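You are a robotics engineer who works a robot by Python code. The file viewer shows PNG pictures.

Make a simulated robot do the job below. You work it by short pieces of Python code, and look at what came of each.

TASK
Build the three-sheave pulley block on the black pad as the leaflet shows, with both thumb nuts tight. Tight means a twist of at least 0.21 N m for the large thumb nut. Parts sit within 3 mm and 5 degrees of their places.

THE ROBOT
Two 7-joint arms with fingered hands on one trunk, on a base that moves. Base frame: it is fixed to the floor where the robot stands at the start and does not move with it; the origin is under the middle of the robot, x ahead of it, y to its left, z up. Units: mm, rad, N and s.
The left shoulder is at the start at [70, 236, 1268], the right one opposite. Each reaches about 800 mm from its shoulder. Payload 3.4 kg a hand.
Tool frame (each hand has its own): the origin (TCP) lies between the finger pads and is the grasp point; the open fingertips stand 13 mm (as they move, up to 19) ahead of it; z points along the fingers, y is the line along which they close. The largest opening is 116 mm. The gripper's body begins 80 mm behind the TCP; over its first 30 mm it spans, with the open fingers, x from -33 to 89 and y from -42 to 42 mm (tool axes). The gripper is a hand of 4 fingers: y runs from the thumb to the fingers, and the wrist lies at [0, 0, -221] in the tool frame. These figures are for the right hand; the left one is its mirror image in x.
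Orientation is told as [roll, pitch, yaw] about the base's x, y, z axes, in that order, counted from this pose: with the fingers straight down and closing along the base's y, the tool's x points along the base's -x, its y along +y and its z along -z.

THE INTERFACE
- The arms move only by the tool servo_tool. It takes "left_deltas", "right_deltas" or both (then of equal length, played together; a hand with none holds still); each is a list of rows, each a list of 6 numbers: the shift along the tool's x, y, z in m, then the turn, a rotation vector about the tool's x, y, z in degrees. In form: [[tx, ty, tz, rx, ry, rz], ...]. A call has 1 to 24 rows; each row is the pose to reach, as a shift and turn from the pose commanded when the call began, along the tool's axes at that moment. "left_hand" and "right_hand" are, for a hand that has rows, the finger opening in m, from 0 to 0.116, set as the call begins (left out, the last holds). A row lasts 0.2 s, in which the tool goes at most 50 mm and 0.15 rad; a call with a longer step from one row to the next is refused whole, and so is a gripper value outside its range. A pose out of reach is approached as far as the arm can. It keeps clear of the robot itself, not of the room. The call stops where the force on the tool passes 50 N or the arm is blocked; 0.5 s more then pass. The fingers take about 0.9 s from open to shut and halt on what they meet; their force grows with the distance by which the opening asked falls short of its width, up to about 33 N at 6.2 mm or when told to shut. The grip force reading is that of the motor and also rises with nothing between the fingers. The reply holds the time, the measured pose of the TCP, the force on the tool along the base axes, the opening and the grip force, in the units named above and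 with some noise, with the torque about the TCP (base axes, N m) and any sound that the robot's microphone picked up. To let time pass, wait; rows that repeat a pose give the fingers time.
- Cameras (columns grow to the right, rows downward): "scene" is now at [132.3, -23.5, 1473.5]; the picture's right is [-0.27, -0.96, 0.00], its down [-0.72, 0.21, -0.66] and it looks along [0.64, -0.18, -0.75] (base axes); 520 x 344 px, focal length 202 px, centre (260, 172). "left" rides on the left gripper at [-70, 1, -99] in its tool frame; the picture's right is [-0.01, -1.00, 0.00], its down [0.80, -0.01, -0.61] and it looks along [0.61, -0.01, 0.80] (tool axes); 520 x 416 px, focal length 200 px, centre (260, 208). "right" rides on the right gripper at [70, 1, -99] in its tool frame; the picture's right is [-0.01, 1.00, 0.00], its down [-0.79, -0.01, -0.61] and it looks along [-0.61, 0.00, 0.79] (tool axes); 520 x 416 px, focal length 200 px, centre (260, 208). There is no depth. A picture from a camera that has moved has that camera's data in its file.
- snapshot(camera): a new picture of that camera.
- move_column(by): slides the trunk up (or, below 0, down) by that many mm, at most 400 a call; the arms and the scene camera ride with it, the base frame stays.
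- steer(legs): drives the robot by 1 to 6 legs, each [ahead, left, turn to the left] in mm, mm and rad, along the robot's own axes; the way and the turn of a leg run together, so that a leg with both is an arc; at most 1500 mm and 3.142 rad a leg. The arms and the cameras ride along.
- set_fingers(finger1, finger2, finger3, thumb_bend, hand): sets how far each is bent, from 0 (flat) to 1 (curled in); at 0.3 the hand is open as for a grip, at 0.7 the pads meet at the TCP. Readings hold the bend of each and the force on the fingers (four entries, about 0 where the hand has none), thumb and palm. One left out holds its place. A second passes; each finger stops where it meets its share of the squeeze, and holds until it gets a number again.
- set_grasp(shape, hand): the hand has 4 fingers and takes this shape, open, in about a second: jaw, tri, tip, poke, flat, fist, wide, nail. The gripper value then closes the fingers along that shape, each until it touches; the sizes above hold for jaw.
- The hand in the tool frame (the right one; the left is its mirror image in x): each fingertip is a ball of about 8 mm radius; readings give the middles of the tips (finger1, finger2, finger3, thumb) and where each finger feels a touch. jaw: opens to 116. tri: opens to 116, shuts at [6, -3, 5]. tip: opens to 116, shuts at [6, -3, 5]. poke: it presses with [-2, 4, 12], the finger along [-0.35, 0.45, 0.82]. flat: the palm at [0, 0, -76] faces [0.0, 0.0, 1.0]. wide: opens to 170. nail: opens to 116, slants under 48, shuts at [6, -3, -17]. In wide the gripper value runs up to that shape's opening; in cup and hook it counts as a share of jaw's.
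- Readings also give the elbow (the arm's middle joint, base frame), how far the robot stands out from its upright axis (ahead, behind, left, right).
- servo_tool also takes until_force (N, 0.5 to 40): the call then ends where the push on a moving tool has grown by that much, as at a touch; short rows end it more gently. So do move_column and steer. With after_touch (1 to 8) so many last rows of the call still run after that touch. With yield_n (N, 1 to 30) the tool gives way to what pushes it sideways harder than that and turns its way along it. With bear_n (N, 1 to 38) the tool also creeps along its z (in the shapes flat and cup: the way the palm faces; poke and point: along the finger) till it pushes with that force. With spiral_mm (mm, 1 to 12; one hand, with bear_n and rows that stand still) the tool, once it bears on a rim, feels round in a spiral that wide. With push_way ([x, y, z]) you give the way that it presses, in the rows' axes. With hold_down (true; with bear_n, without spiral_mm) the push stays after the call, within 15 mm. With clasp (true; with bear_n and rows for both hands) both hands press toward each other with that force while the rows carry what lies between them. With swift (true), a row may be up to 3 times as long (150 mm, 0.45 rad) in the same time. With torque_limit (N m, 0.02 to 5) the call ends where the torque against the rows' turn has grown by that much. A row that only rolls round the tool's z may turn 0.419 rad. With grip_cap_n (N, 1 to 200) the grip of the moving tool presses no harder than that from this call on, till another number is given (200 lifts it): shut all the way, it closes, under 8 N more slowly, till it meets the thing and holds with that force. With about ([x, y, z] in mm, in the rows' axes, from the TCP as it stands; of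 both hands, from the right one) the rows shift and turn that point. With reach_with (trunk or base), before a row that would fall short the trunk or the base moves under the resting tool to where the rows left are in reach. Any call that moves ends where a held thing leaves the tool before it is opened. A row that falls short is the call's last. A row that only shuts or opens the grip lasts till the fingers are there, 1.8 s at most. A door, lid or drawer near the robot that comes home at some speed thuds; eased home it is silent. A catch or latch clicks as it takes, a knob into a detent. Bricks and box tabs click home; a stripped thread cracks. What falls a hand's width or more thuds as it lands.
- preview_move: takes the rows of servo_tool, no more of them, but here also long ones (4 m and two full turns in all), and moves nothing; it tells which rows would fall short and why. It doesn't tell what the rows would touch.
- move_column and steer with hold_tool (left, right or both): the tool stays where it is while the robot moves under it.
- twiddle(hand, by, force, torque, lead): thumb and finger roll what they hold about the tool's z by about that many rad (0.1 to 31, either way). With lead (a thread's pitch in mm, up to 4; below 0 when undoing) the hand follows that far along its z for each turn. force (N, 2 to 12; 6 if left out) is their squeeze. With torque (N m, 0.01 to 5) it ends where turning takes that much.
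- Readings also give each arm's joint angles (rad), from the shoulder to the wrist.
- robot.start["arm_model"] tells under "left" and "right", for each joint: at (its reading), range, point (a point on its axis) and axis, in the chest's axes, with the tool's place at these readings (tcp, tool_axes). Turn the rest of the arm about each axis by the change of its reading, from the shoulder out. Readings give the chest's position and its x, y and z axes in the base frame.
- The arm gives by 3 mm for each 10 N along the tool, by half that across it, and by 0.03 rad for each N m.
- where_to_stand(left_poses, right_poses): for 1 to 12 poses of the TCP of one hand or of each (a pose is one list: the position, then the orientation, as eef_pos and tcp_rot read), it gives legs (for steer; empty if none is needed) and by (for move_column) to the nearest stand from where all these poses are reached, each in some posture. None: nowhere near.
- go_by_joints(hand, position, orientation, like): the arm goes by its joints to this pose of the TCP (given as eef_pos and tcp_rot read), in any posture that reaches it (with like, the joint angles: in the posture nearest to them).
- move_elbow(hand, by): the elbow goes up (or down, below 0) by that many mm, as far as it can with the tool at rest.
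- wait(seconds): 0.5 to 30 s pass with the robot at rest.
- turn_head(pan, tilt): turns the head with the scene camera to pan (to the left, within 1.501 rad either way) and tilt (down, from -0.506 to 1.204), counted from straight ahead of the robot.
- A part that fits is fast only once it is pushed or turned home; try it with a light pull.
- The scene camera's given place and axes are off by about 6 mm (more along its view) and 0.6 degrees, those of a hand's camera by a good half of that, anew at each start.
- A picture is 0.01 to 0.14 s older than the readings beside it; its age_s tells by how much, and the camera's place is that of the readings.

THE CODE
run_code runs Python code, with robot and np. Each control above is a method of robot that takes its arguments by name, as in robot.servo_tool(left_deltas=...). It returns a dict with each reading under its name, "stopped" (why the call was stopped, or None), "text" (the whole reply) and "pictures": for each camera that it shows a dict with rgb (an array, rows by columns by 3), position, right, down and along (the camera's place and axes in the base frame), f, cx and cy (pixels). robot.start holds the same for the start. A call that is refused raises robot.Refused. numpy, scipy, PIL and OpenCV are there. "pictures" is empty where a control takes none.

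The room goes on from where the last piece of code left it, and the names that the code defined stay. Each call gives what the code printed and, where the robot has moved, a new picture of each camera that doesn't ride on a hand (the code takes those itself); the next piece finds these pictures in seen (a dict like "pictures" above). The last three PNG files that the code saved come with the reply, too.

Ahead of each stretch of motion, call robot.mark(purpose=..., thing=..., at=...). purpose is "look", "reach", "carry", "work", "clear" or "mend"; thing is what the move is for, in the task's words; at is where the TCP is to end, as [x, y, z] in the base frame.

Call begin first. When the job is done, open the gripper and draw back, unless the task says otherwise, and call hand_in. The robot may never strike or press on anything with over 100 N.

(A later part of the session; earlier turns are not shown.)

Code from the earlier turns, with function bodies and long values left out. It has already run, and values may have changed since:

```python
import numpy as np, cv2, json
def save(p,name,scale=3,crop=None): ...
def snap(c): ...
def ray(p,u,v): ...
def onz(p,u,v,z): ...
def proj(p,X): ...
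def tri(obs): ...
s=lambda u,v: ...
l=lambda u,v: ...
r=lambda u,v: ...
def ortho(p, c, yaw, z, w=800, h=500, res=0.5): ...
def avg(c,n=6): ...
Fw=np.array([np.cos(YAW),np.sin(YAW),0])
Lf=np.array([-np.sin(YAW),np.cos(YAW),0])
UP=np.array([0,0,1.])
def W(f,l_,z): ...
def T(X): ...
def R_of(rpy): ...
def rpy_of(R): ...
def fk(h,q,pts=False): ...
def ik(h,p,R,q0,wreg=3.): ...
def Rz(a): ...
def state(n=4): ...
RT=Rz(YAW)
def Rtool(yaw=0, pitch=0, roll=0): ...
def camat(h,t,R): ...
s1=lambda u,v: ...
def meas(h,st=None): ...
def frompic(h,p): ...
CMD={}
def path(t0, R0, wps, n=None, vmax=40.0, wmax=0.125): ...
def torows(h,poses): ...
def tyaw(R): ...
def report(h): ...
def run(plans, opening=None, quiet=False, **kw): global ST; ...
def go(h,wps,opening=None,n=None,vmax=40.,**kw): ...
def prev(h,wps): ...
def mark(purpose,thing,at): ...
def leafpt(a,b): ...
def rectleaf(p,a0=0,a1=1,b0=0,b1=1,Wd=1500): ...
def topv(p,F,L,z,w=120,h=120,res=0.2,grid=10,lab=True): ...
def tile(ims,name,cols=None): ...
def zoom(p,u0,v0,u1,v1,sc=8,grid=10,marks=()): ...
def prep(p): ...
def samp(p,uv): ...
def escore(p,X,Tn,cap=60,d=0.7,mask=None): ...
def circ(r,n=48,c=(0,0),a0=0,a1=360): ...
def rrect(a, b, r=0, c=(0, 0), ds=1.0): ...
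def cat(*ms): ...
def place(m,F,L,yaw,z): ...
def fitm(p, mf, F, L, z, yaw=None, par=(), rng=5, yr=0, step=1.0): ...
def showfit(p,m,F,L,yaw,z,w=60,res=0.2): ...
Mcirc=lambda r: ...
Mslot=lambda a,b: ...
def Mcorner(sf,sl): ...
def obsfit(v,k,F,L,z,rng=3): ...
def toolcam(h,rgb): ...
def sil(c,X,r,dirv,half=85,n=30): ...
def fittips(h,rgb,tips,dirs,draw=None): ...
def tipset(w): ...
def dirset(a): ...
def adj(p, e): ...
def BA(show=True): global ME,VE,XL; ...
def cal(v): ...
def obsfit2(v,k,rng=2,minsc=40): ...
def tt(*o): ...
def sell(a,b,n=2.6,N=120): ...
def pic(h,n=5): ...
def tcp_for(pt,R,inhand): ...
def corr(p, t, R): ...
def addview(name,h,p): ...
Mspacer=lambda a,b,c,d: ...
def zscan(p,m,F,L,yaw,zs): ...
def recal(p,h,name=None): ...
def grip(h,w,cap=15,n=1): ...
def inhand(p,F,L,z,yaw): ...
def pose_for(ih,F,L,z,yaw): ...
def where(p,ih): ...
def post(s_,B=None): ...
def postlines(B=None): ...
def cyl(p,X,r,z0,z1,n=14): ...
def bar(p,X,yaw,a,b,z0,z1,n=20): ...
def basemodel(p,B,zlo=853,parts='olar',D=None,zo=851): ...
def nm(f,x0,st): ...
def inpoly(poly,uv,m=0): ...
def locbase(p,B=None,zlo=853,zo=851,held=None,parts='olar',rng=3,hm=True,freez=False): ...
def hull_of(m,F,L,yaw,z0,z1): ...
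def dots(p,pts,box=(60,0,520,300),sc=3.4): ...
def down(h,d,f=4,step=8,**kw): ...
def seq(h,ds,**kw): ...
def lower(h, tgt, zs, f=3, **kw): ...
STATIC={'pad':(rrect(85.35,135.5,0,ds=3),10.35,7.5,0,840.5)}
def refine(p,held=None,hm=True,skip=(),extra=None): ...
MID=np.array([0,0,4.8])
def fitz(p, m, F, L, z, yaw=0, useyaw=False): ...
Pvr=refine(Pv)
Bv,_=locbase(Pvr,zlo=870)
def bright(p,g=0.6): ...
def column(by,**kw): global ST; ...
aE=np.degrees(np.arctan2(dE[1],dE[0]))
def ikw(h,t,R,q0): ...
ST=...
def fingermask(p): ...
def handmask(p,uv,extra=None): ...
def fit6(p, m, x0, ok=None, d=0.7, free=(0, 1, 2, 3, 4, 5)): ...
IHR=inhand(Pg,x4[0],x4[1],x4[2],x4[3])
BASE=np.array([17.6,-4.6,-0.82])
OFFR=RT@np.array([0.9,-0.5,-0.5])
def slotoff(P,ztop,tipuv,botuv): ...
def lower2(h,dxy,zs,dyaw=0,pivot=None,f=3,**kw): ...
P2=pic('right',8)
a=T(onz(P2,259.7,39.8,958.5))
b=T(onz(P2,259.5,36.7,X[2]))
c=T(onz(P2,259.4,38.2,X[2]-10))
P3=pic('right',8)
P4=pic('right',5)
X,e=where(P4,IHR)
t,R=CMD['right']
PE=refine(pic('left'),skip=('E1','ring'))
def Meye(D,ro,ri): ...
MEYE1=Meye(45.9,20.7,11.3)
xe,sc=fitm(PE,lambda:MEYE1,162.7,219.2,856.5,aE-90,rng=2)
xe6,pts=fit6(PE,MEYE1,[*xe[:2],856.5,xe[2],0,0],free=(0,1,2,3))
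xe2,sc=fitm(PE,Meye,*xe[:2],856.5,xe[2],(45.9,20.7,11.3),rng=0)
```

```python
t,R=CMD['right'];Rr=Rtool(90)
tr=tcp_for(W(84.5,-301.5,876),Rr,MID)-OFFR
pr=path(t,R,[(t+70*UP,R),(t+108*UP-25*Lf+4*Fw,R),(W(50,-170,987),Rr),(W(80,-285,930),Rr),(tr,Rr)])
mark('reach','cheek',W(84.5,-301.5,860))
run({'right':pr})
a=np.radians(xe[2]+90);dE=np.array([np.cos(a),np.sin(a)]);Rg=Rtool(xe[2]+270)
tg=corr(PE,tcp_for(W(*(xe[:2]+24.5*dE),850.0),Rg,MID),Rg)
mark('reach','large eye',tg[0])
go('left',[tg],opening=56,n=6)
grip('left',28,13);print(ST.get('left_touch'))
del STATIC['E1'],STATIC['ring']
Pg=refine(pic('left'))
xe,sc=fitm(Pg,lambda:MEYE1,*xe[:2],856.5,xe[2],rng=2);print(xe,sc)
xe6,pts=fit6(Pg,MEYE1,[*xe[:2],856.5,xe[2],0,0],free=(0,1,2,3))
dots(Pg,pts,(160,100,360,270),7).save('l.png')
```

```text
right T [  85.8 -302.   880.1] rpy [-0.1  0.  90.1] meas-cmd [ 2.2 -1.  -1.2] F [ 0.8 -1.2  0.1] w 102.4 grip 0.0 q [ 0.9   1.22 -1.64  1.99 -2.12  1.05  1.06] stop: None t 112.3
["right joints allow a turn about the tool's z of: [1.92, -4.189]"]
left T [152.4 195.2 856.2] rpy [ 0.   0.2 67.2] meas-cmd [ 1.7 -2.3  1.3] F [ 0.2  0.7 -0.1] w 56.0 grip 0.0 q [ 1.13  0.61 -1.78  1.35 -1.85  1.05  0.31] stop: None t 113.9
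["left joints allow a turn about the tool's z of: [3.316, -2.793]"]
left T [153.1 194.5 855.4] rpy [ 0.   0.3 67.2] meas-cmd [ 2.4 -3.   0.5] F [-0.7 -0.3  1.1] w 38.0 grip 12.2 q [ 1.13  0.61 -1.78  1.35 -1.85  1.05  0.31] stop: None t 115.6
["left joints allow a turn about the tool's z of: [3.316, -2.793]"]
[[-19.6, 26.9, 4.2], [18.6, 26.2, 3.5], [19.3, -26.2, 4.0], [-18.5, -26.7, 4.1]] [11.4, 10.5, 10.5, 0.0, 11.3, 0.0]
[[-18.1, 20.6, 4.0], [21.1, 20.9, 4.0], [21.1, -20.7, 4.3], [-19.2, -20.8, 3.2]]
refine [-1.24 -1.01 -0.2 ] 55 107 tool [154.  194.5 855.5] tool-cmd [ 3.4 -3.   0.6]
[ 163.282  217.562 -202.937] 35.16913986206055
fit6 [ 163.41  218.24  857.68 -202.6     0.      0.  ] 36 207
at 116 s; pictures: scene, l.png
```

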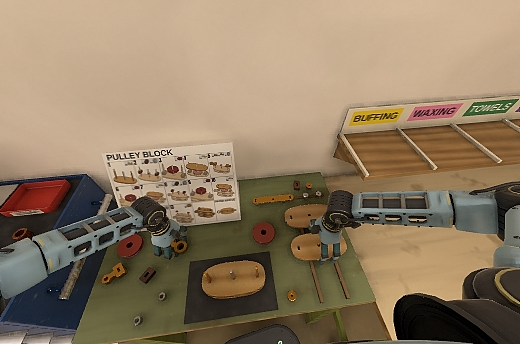

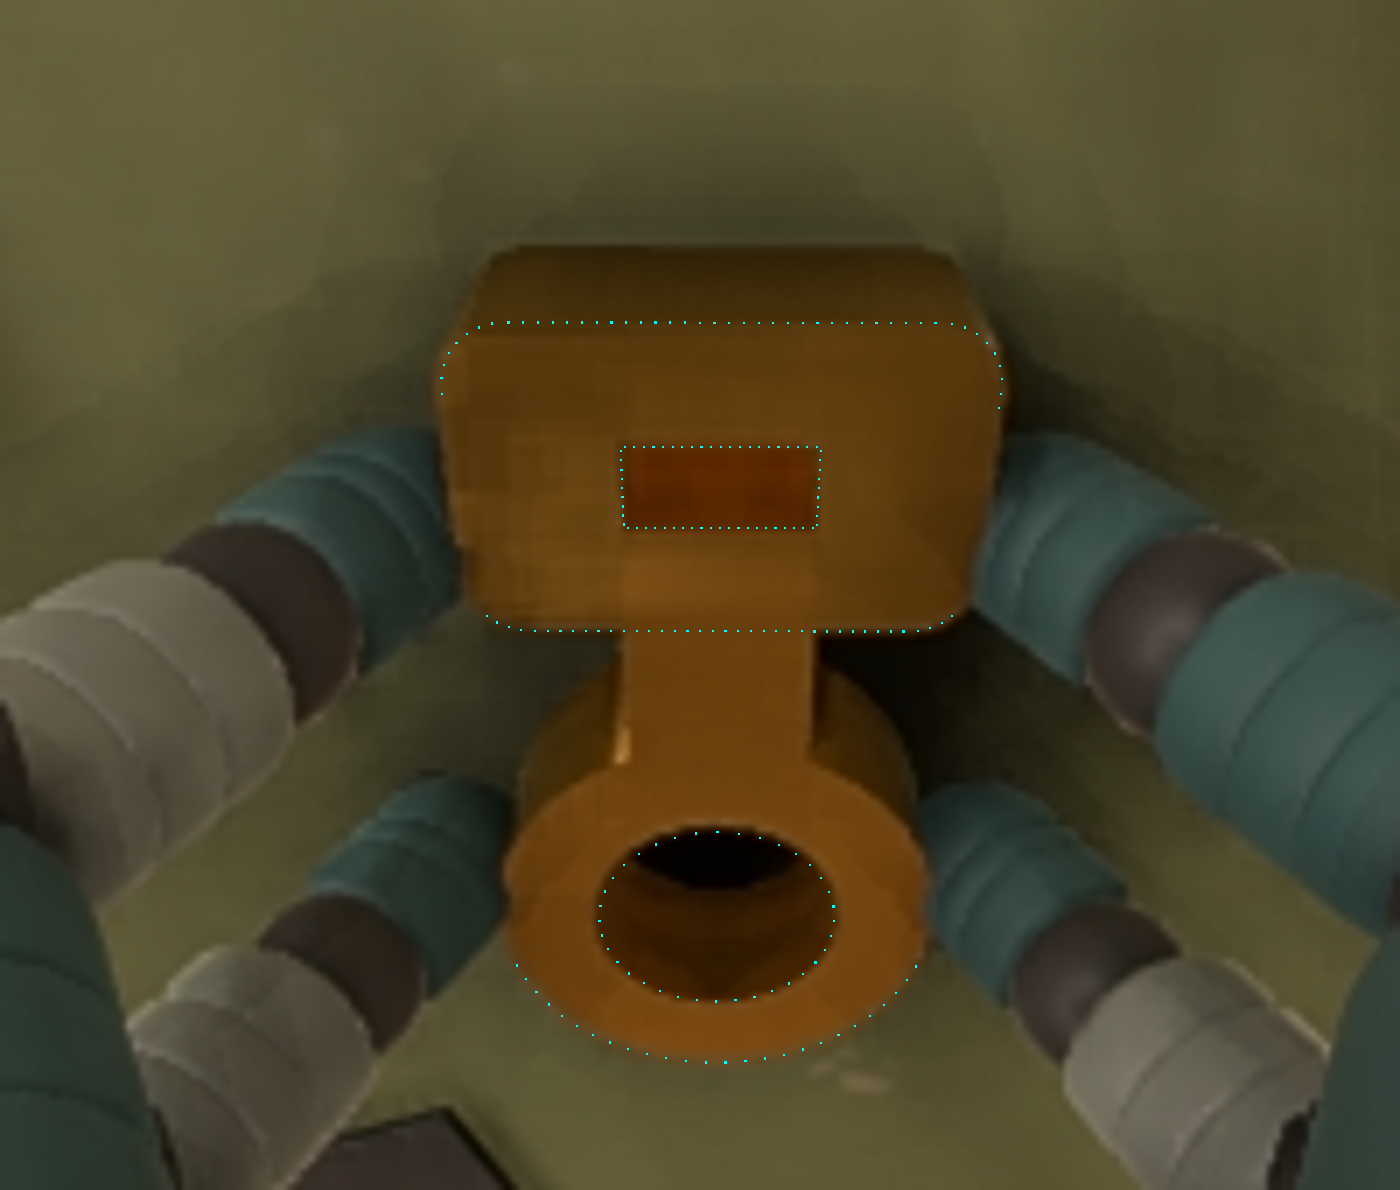

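```python
IH=inhand(Pg,163.33,217.85,857.0,-202.8);print(IH[0])
pf=post(1);t0,R0=CMD['left']
t3=corr(Pg,*pose_for(IH,*pf,984.5,BASE[2]));t3=(t3[0]+RT@[2.5,-3,0],t3[1])
wps=[(t0+45*UP-6*Fw-3*Lf,Rtool(55)),(W(95,160,965),Rtool(-12)),(t3[0]+25*Fw+18*Lf+3*UP,Rtool(-72)),t3]
r_=prev('left',wps);assert 'every row' in r_['text']
mark('carry','large eye',pose_for(IH,*pf,893.5,BASE[2])[0])
go('left',wps)
def look_part(h,ih,hullm,th,model,zlo,zo,parts='olar',B0=None):
    p=pic(h);X,e=where(p,ih);hl=hull_of(hullm,*X[:2],e[2],X[2]-th,X[2])
    p=refine(p,held=hl);X,e=where(p,ih);hl=hull_of(hullm,*X[:2],e[2],X[2]-th,X[2])
    print('part by grasp',X.round(2),e.round(2),ST[h+'_finger forces'])
    x,pts=fit6(p,model,[*X,e[2],0,0],free=(0,1,3))
    B,pb=locbase(p,B0,zlo=zlo,zo=zo,held=hl,parts=parts,rng=2)
    return p,x,B,np.r_[pts,pb]
P,x,B,pts=look_part('left',IH,MEYE1,16.5,MEYE1,880,877.4);print(post(1,B))
print(locbase(P,B,zlo=880,zo=877.4,held=hull_of(MEYE1,*x[:2],x[3],x[2]-16.5,x[2]),freez=True,rng=0)[0])
fit6(P,MEYE1,x);
dots(P,pts,(30,0,490,300)).save('l.png')
```

```text
[-25.091   0.441  -1.614]
every row is in reach
left fingertips at the last pose, as now bent (base frame): [[654.0, -31.0, 979.0], [668.0, 5.0, 979.0], [619.0, 25.0, 979.0], [605.0, -10.0, 979.0]]
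left T [ 19.1  91.1 983.1] rpy [ -0.1   0.5 -90.9] meas-cmd [ 1.4 -0.6  0.7] F [ 0.4  0.3 -2.5] w 38.0 grip 12.9 q [ 1.46  0.68 -1.95  2.16 -1.91  1.26 -1.75] stop: None t 122.2
["left joints allow a turn about the tool's z of: [1.222, -5.236]"]
refine [1.11 0.98 0.35] 50 127 tool [ 20.3  91.2 983. ] tool-cmd [ 2.6 -0.5  0.6]
part by grasp [ 20.33  66.09 984.39] [ 0.18 -0.08 -0.84] [11.4, 10.5, 10.2, 0.0, 11.7, 0.0]
fit6 [ 20.36  66.29 984.39  -0.53   0.     0.  ] 45 207
base [17.92 -3.37 -0.85] 57 n 114
[18.98  67.826]
base [17.93 -3.25 -0.83 -0.65] 58 n 114
[17.934 -3.252 -0.832 -0.649]
fit6 [ 20.4   65.38 986.05  -0.7   -0.32   0.38] 47 207
at 122 s; pictures: scene, l.png
```

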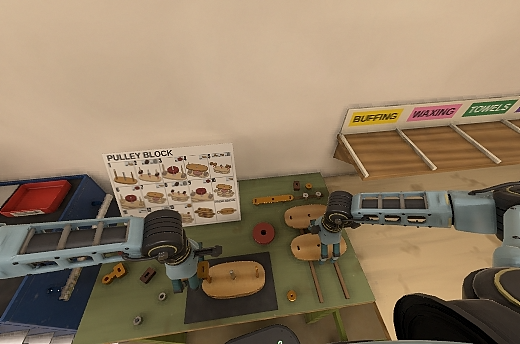

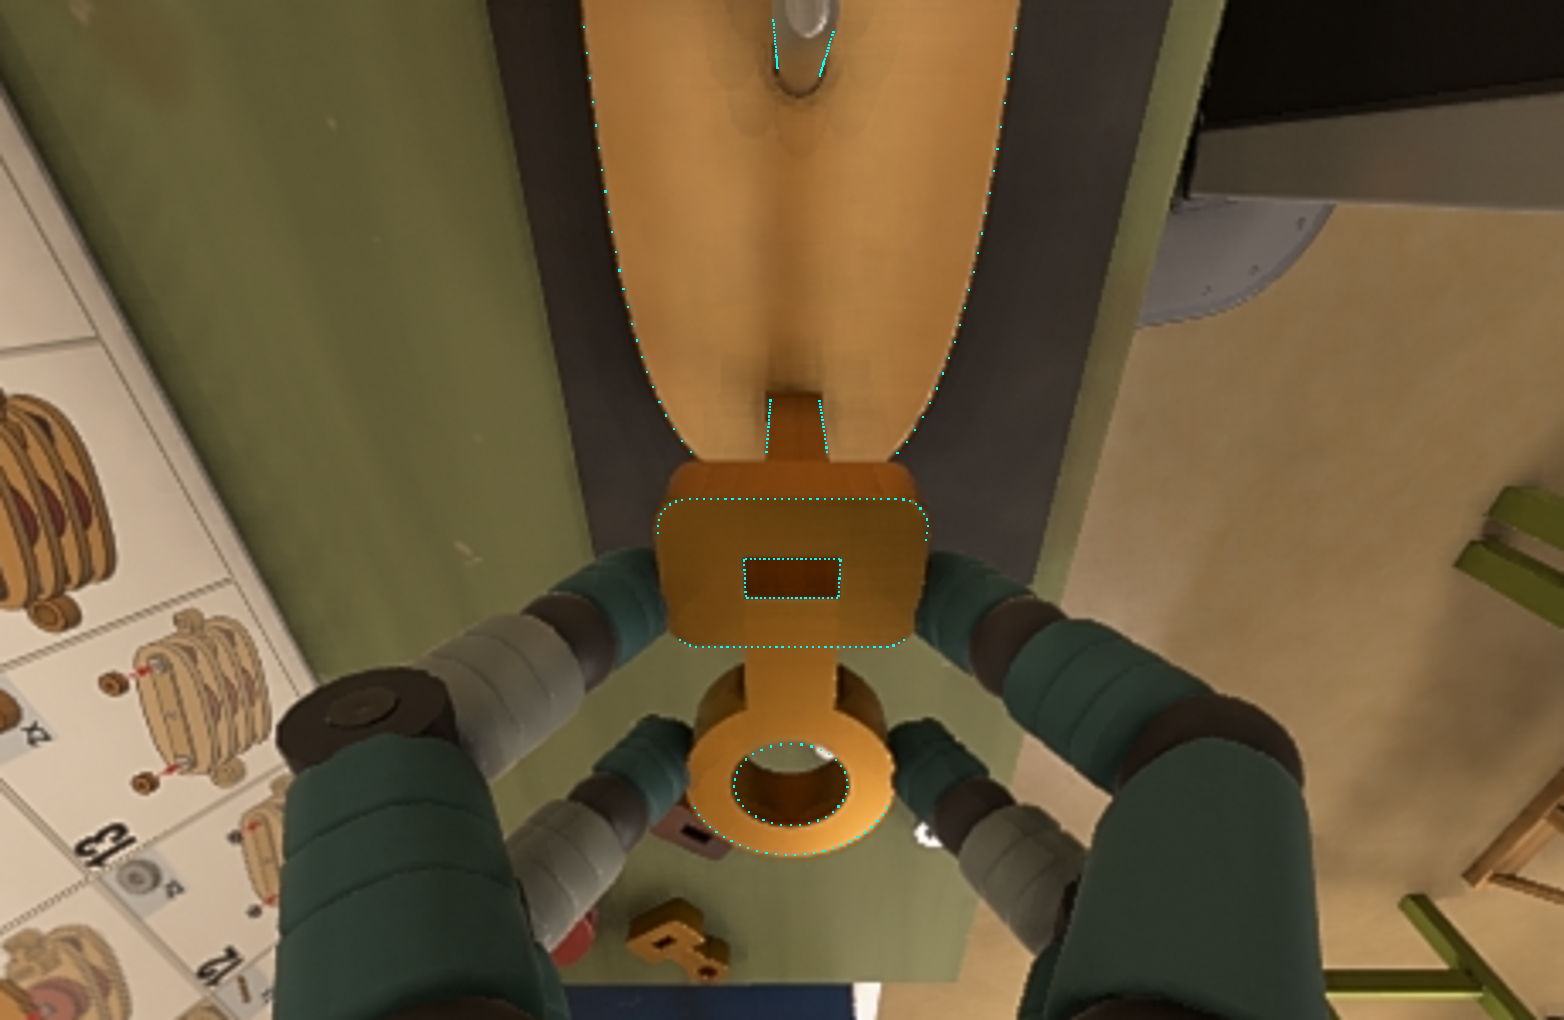

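```python
ft=nm(lambda y:-escore(Pvr,*place(circ(y[2],30),y[0],y[1],0,940.7)),[17.6,-4.8,2.9],[.3,.3,.2]);print('axle tip in Pv',ft,Bv)
r_t=ft[0][2]
print('tip here',nm(lambda y:-escore(P,*place(circ(r_t,20,a0=10,a1=170),y[0],y[1],0,940.7)),[17.9,-4,],[.3,.3]))
print('hole here',nm(lambda y:-escore(P,*place(circ(5.2,20,a0=20,a1=160),y[0],y[1],0,877.2)),[17.9,-4,],[.3,.3]))
tile([zoom(bright(P,.8),245,0,290,40,14,5,[place(circ(r_t),*B[:2],0,940.7)[0][::4][i] for i in range(12)]+[place(circ(4.8),*B[:2],0,877.2)[0][::4][i] for i in range(12)]),zoom(bright(P,.8),240,100,290,140,14,5,[W(B[0]+1+a,B[1]+71.2-2.8,877.2) for a in(-6.8,6.8)])],'l.png')
```

```text
axle tip in Pv (array([17.279, -4.107,  2.589]), np.float64(58.878822326660156)) [17.608 -4.843 -0.836]
tip here (array([18.078, -3.405]), np.float64(48.784080505371094))
hole here (array([17.647, -3.05 ]), np.float64(43.59105682373047))
at 122 s; pictures: l.png
```

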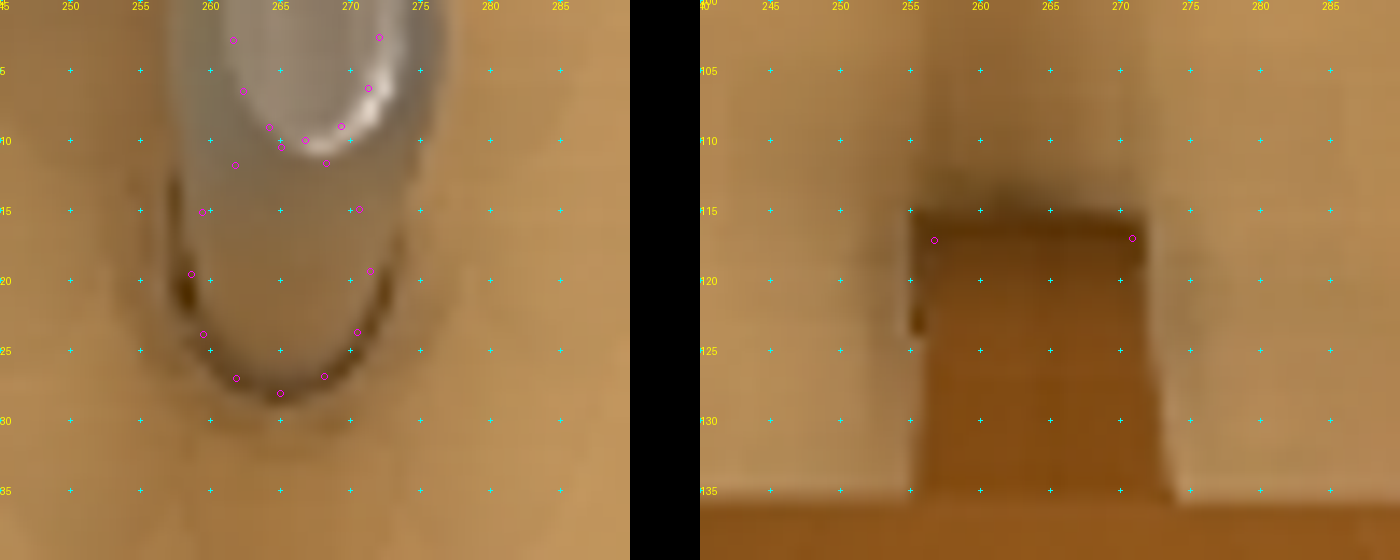

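```python
lower2('left',(-1.2,1.6),[3,6,8,10,12,14,17,20,23,26,28.5],-0.2,W(*x[:2],0))
P2,x2,B2,pts=look_part('left',IH,MEYE1,16.5,MEYE1,880,877.4,B0=B);print(post(1,B2))
def studtip(p,g,z=958.5,r=1.8): return nm(lambda y:-escore(p,*cat(place(circ(r,20),y[0],y[1],0,z),place(circ(2.7,20),y[0],y[1],0,z-1.2))),g,[.3,.3])
print(studtip(P2,post(1,B2)))
zoom(bright(P2,.8),235,150,295,195,20,5).save('l.png')
```

```text
left T [ 17.5  91.2 956. ] rpy [ -0.1   0.6 -91.1] meas-cmd [ 0.9 -2.1  2.1] F [-0.5  0.7 -3. ] w 37.1 grip 13.4 q [ 1.43  0.66 -2.    2.12 -1.96  1.21 -1.74] stop: None t 124.8
["left joints allow a turn about the tool's z of: [1.396, -5.585]"]
refine [ 0.96 -0.82 -0.4 ] 58 152 tool [ 17.7  91.9 955. ] tool-cmd [ 1.2 -1.4  1.1]
part by grasp [ 17.65  66.82 956.31] [ 0.39 -0.02 -1.15] [10.7, 10.5, 10.6, 0.1, 10.4, 0.0]
fit6 [ 17.29  66.96 956.31  -1.01   0.     0.  ] 43 204
base [17.98 -4.5  -0.93] 61 n 80
[19.129 66.687]
(array([18.949, 66.084]), np.float64(41.29560470581055))
at 125 s; pictures: scene, l.png
```

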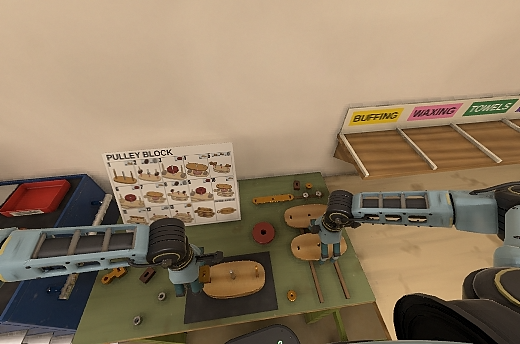

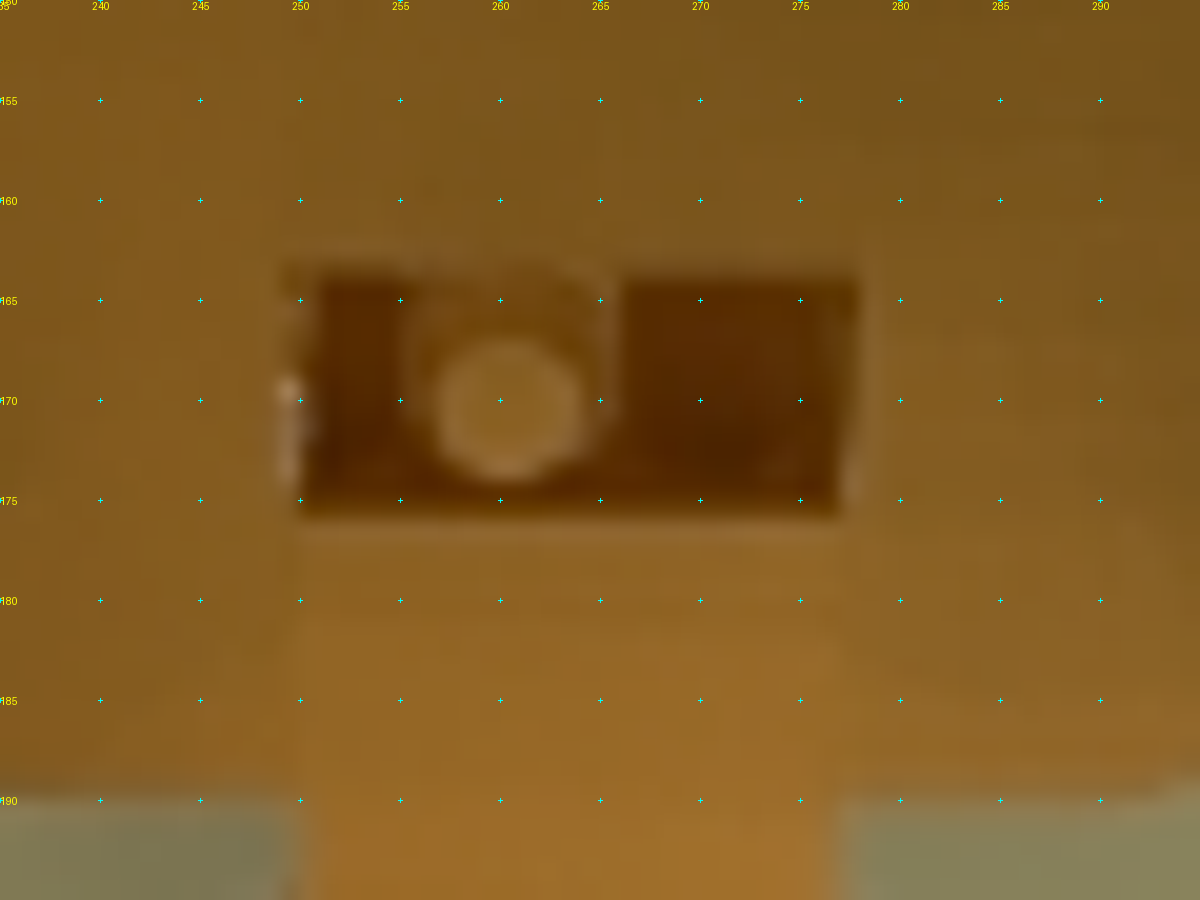

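```python
lower2('left',(1.5,-0.5),[0.5,1.5,3,4.5,6,8,10,13,17,26,36,46,54,58,60.5,62.5,64],0.15,W(*x2[:2],0))
print(ST['left_ft_torque'],ST['left_finger forces'])
P3=pic('left',3);print(where(P3,IH));save(P3,'l.png',3)
```

```text
left T [ 18.3  90.7 895.8] rpy [ -0.2   0.5 -91.2] meas-cmd [0. 0. 0.] F [ 0.1 -0.5 -1.1] w 37.7 grip 12.7 q [ 1.31  0.59 -2.06  1.97 -2.06  1.11 -1.75] stop: stopped in row 17 (left hand): the force on the tool changed by as much as was asked; the commanded pose now lies on the row's line, as far along as the tool got t 129.4
["left joints allow a turn about the tool's z of: [1.396, -5.411]", "stopped in row 17 (left hand): the force on the tool changed by as much as was asked; the commanded pose now lies on the row's line, as far along as the tool got"]
[-0.02, 0.09, -0.03] [12.2, 9.9, 10.0, 0.0, 12.1, 0.0]
(array([ 21.025,  65.372, 897.136]), array([ 0.167,  0.019, -1.034]))
at 129 s; pictures: scene, l.png
```

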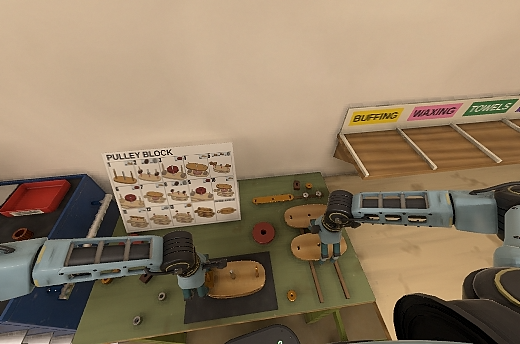

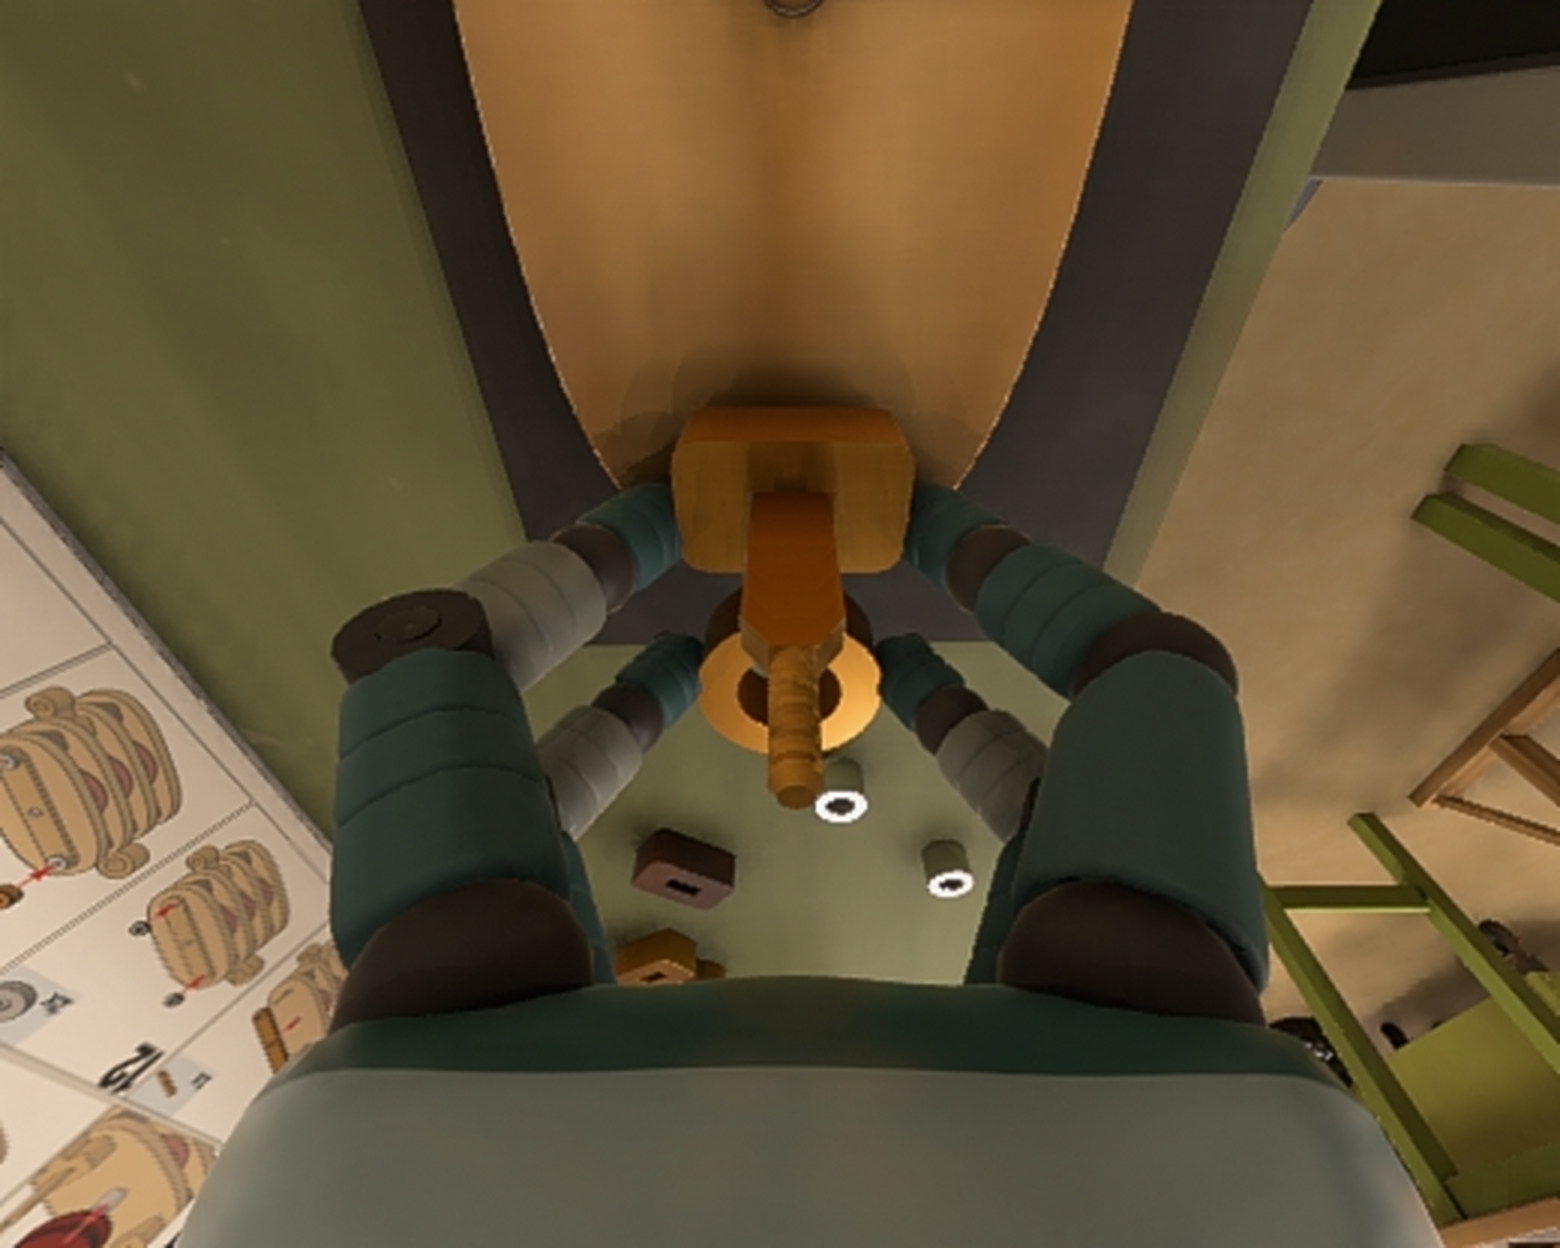

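```python
t,R=CMD['left'];mark('clear','large eye',t+35*UP+40*Lf)
run({'left':[(t,R)]},{'left':54},quiet=True)
dE=np.array([71.9-94.4,393.4-362.9]);dE/=np.linalg.norm(dE);aE=np.degrees(np.arctan2(dE[1],dE[0]));Rg=Rtool(aE-180)
cE=np.array([94.4,362.9])+19*dE
mark('reach','small eye',tcp_for(W(*cE,850),Rg,MID))
tg=tcp_for(W(*cE,878),Rg,MID)
wps=[(t+28*UP+6*Lf,R),(t+42*UP+60*Lf+4*Fw,R),(tg+28*UP-25*Lf-6*Fw,Rtool(-58)),(tg+12*UP,Rg),(tg,Rg)]
go('left',wps)
PE=refine(pic('left'),skip=('E2','ring2'))
xe,sc=fitm(PE,Meye,94.4,362.9,856.8,aE-90,(37.9,11.5,5.8),rng=2);print(xe,sc)
MEYE2=Meye(*xe[3:])
xe6,pts=fit6(PE,MEYE2,[*xe[:2],856.8,xe[2],0,0],free=(0,1,2,3))
dots(PE,pts,(0,0,520,416),3).save('l.png')
```

```text
left T [ 82.4 379.6 883.9] rpy [  0.2   0.1 -53.7] meas-cmd [-0.7  1.4  1.1] F [0.  0.4 0.2] w 53.9 grip 0.0 q [ 1.35  1.09 -2.04  1.52 -1.67  0.9  -2.16] stop: None t 133.2
["left joints allow a turn about the tool's z of: [0.698, -5.061]"]
refine [ 0.08 -0.43  0.12] 51 100 tool [ 84.5 380.2 884.2] tool-cmd [1.4 2.  1.4]
[ 94.575 362.836  36.572  37.882  12.674   5.959] 55.45549774169922
fit6 [ 94.66 362.75 857.06  36.6    0.     0.  ] 55 258
at 133 s; pictures: scene, l.png
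```

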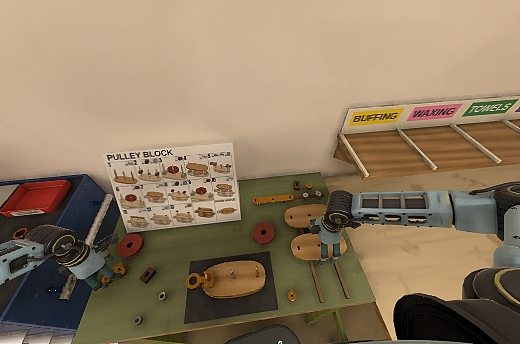

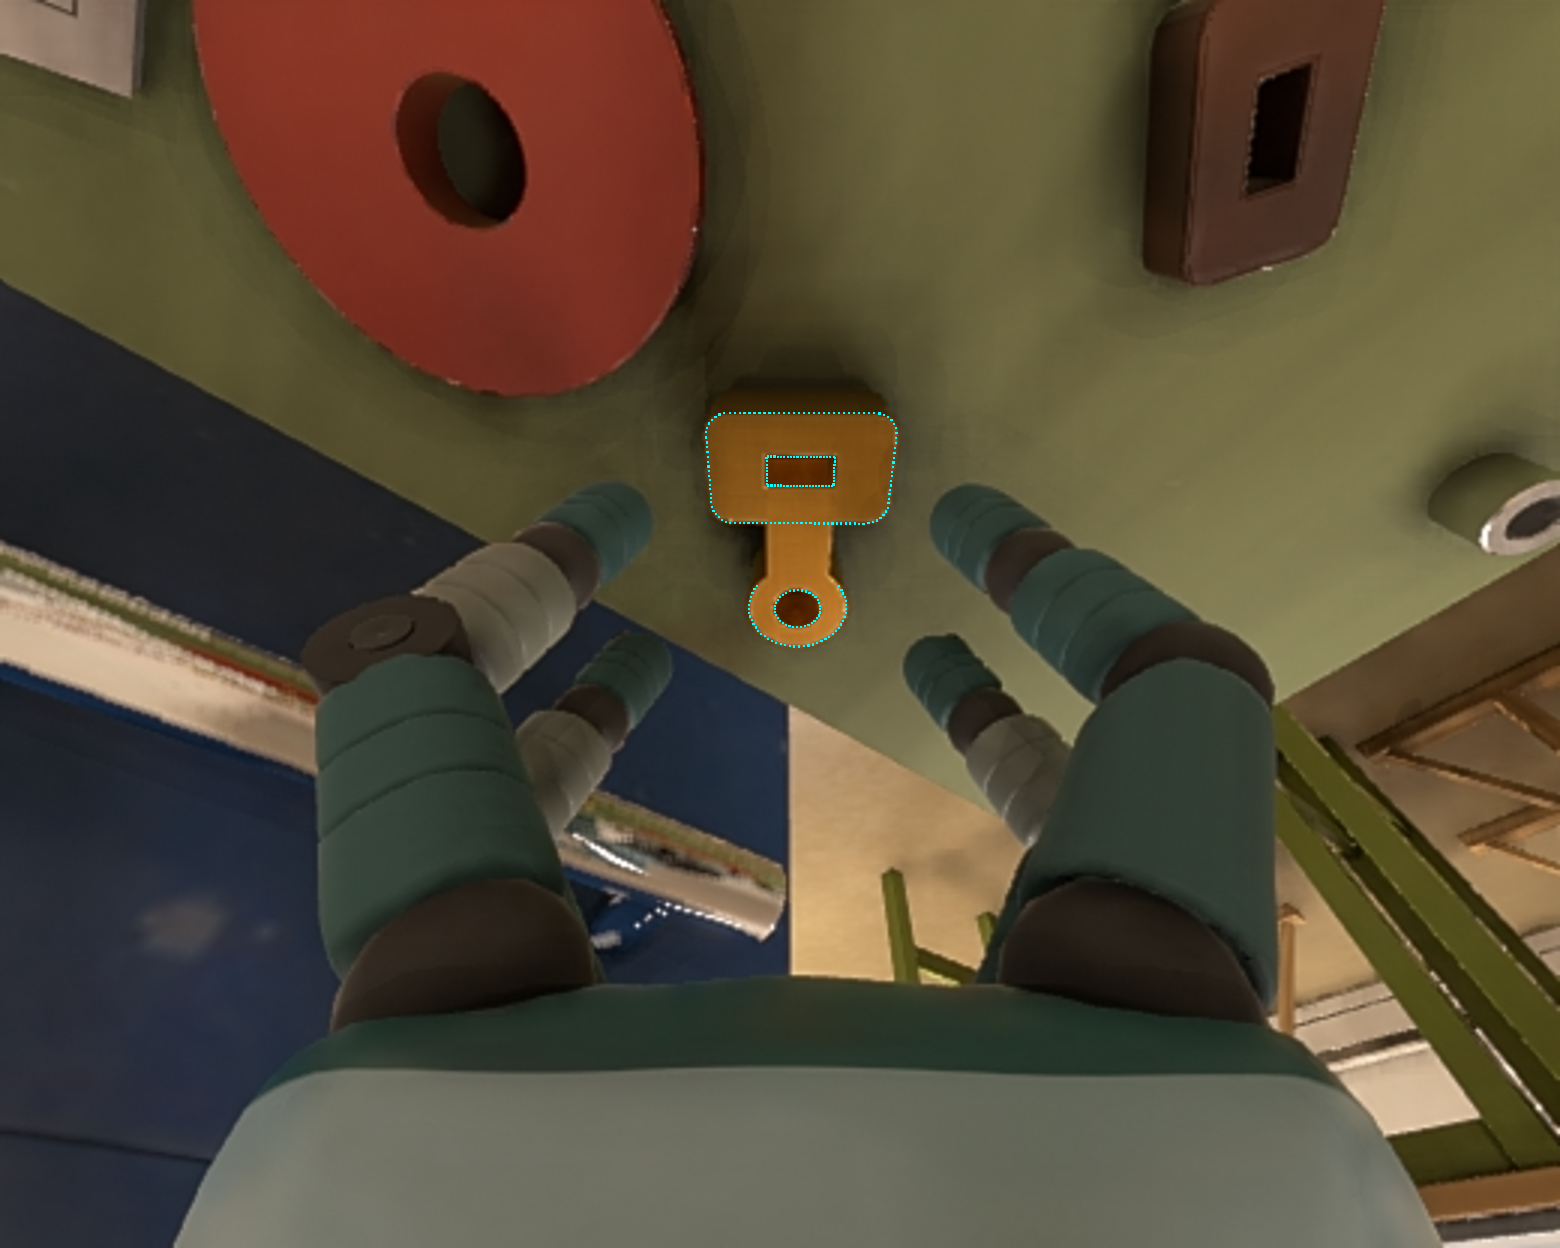

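```python
a=np.radians(xe[2]+90);dE=np.array([np.cos(a),np.sin(a)]);Rg=Rtool(xe[2]-90)
go('left',[corr(PE,tcp_for(W(*(xe[:2]+19*dE),850.0),Rg,MID),Rg)],n=5)
grip('left',10,11);print(ST.get('left_touch'))
del STATIC['E2'],STATIC['ring2']
Pg=refine(pic('left'))
xg,sc=fitm(Pg,lambda:MEYE2,*xe[:2],857.0,xe[2],rng=2);print(xg,sc)
xe6,pts=fit6(Pg,MEYE2,[*xg[:2],857.0,xg[2],0,0],free=(0,1,2,3))
assert min(ST['left_finger forces'][0],ST['left_finger forces'][4])>4
IH=inhand(Pg,*xg[:2],857.0,xg[2]);print(IH[0])
BASE=np.array([17.9,-4.3,-0.88]);pf=post(-1);t0,R0=CMD['left']
t3=corr(Pg,*pose_for(IH,*pf,984.5,180+BASE[2]))
wps=[(t0+45*UP-15*Lf-4*Fw,Rtool(-48)),(W(60,220,975),Rtool(0)),(W(30,60,998),Rtool(50)),(t3[0]+25*Lf+16*UP,Rtool(85)),(t3[0]+11*UP,t3[1]),t3]
r_=prev('left',wps);assert 'every row' in r_['text']
mark('carry','small eye',pose_for(IH,*pf,893.5,180+BASE[2])[0])
go('left',wps)
P,x,B,pts=look_part('left',IH,MEYE2,16.5,MEYE2,880,877.4,parts='oar');print(post(-1,B))
fit6(P,MEYE2,x)
dots(P,pts,(30,0,490,300)).save('l.png')
```

```text
left T [ 81.7 377.2 853.8] rpy [ -0.2  -0.1 -53.3] meas-cmd [-0.2  1.1  0.4] F [-0.3  0.4  1.2] w 53.7 grip 0.0 q [ 1.27  1.03 -2.04  1.43 -1.65  0.84 -2.17] stop: None t 134.5
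["left joints allow a turn about the tool's z of: [0.698, -5.061]"]
left T [ 81.8 377.1 853.9] rpy [  0.1  -0.2 -53.4] meas-cmd [-0.   1.   0.5] F [-0.6 -0.   1.5] w 32.4 grip 8.4 q [ 1.27  1.03 -2.04  1.44 -1.66  0.83 -2.17] stop: None t 135.8
["left joints allow a turn about the tool's z of: [0.698, -5.061]"]
[[-18.5, 27.6, 5.7], [18.8, 18.6, 4.5], [18.7, -17.9, 3.5], [-18.5, -24.8, 5.0]] [12.8, 5.7, 5.2, 0.0, 10.1, 0.0]
[[-18.4, 24.0, 7.2], [21.1, 12.7, 3.9], [21.1, -12.2, 3.5], [-17.9, -20.0, 4.0]]
refine [0.28 1.06 0.21] 41 74 tool [ 84.3 377.8 853.2] tool-cmd [ 2.4  1.7 -0.2]
[ 95.926 364.118  37.468] 63.16188430786133
fit6 [ 95.64 364.47 856.31  37.38   0.     0.  ] 64 204
[-17.926   1.173  -3.775]
every row is in reach
left fingertips at the last pose, as now bent (base frame): [[548.0, -145.0, 976.0], [541.0, -184.0, 977.0], [575.0, -198.0, 977.0], [597.0, -166.0, 976.0]]
left T [ 15.6 -95.2 980.6] rpy [ 0.1  0.2 88.1] meas-cmd [ 0.6 -0.2 -0.3] F [-1.1  0.  -2.1] w 32.4 grip 10.8 q [ 1.25  0.06 -1.75  1.76 -1.93  1.45  1.58] stop: None t 141.1
["left joints allow a turn about the tool's z of: [4.538, -1.92]"]
refine [-0.88 -0.68 -0.76] 52 187 tool [ 16.1 -95.7 980.5] tool-cmd [ 1.1 -0.6 -0.4]
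part by grasp [ 15.52 -77.73 984.16] [  0.36  -0.09 179.03] [12.1, 6.8, 6.1, 0.1, 12.6, 0.0]
fit6 [ 15.59 -77.8  984.16 178.78   0.     0.  ] 45 199
base [18.22 -5.92 -1.06] 62 n 124
[ 16.897 -77.11 ]
fit6 [ 15.8  -78.52 982.87 178.38   0.71  -1.02] 45 199
at 141 s; pictures: scene, l.png
```

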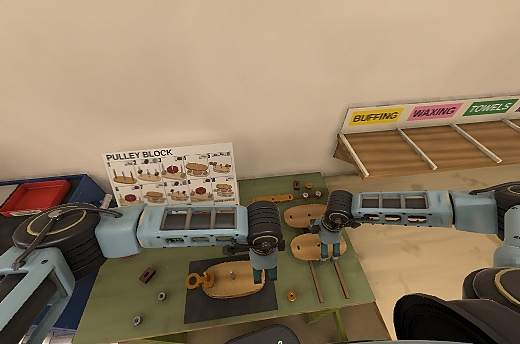

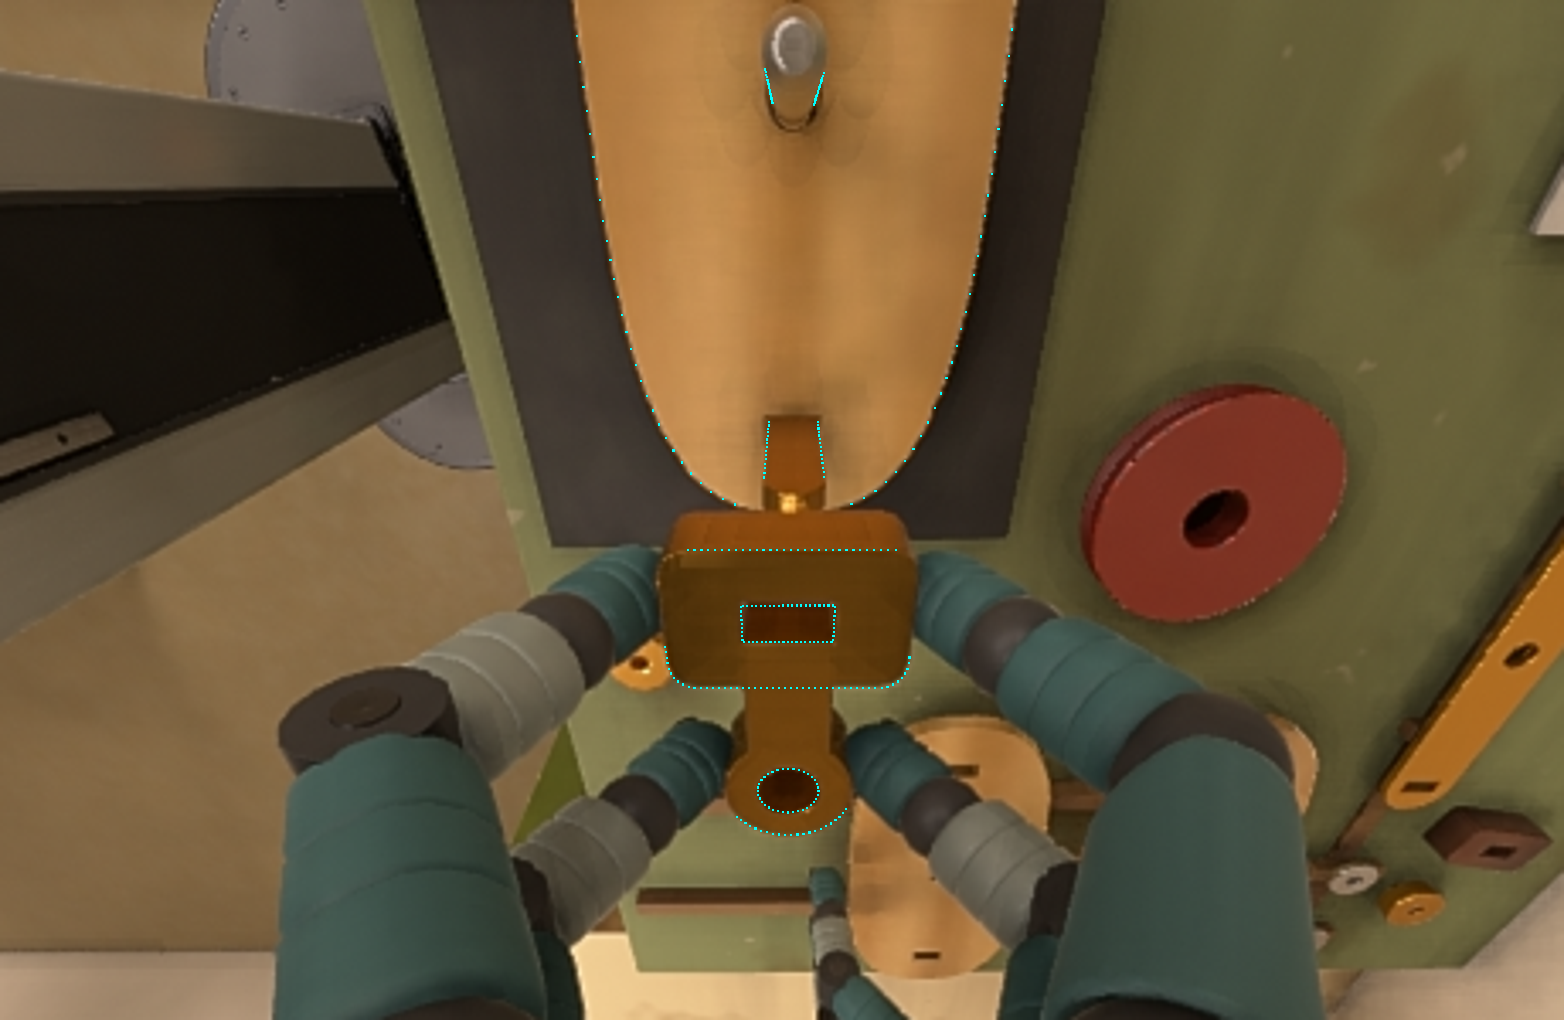

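```python
ft=nm(lambda y:-escore(P,*cat(place(circ(2.6,24),y[0],y[1],0,940.7),place(circ(4.8,24,a0=0,a1=180),y[0],y[1],0,936.5))),B[:2],[.3,.3]);print('axle tip',ft)
dL=(ft[0][1]+B[1])/2-71.2-(-78.2);print(dL)
assert abs(dL)<2
lower2('left',(1.2,dL),[3,6,8,10,12,14,17,20,23,26,28],0.1,W(*x[:2],0))
P2,x2,B2,pts=look_part('left',IH,MEYE2,16.5,MEYE2,880,877.4,B0=B,parts='oar');print(post(-1,B2))
print(studtip(P2,post(-1,B2)))
zoom(bright(P2,.8),235,160,295,205,20,5).save('l.png')
```

```text
axle tip (array([18.046, -6.402]), np.float64(40.186222076416016))
0.8377490064078046
left T [ 17.5 -94.  971.6] rpy [ 0.2  0.1 88.1] meas-cmd [0. 0. 0.] F [ 0.3  0.9 -2.9] w 32.9 grip 10.7 q [ 1.23  0.06 -1.76  1.74 -1.94  1.43  1.57] stop: stopped in row 6 (left hand): the force on the tool changed by as much as was asked; the commanded pose now lies on the row's line, as far along as the tool got t 142.8
["left joints allow a turn about the tool's z of: [4.538, -1.92]", "stopped in row 6 (left hand): the force on the tool changed by as much as was asked; the commanded pose now lies on the row's line, as far along as the tool got"]
refine [-0.53 -0.96 -0.31] 53 190 tool [ 18.7 -94.5 971.3] tool-cmd [ 1.2 -0.5 -0.3]
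part by grasp [ 18.1  -76.49 974.97] [  0.31  -0.28 179.01] [12.7, 6.1, 5.6, 0.0, 13.1, 0.0]
fit6 [ 18.18 -76.51 974.97 178.94   0.     0.  ] 46 200
base [18.27 -6.39 -1.29] 61 n 119
[ 16.66  -77.571]
(array([ 17.037, -76.04 ]), np.float64(12.281869888305664))
at 143 s; pictures: scene, l.png
```

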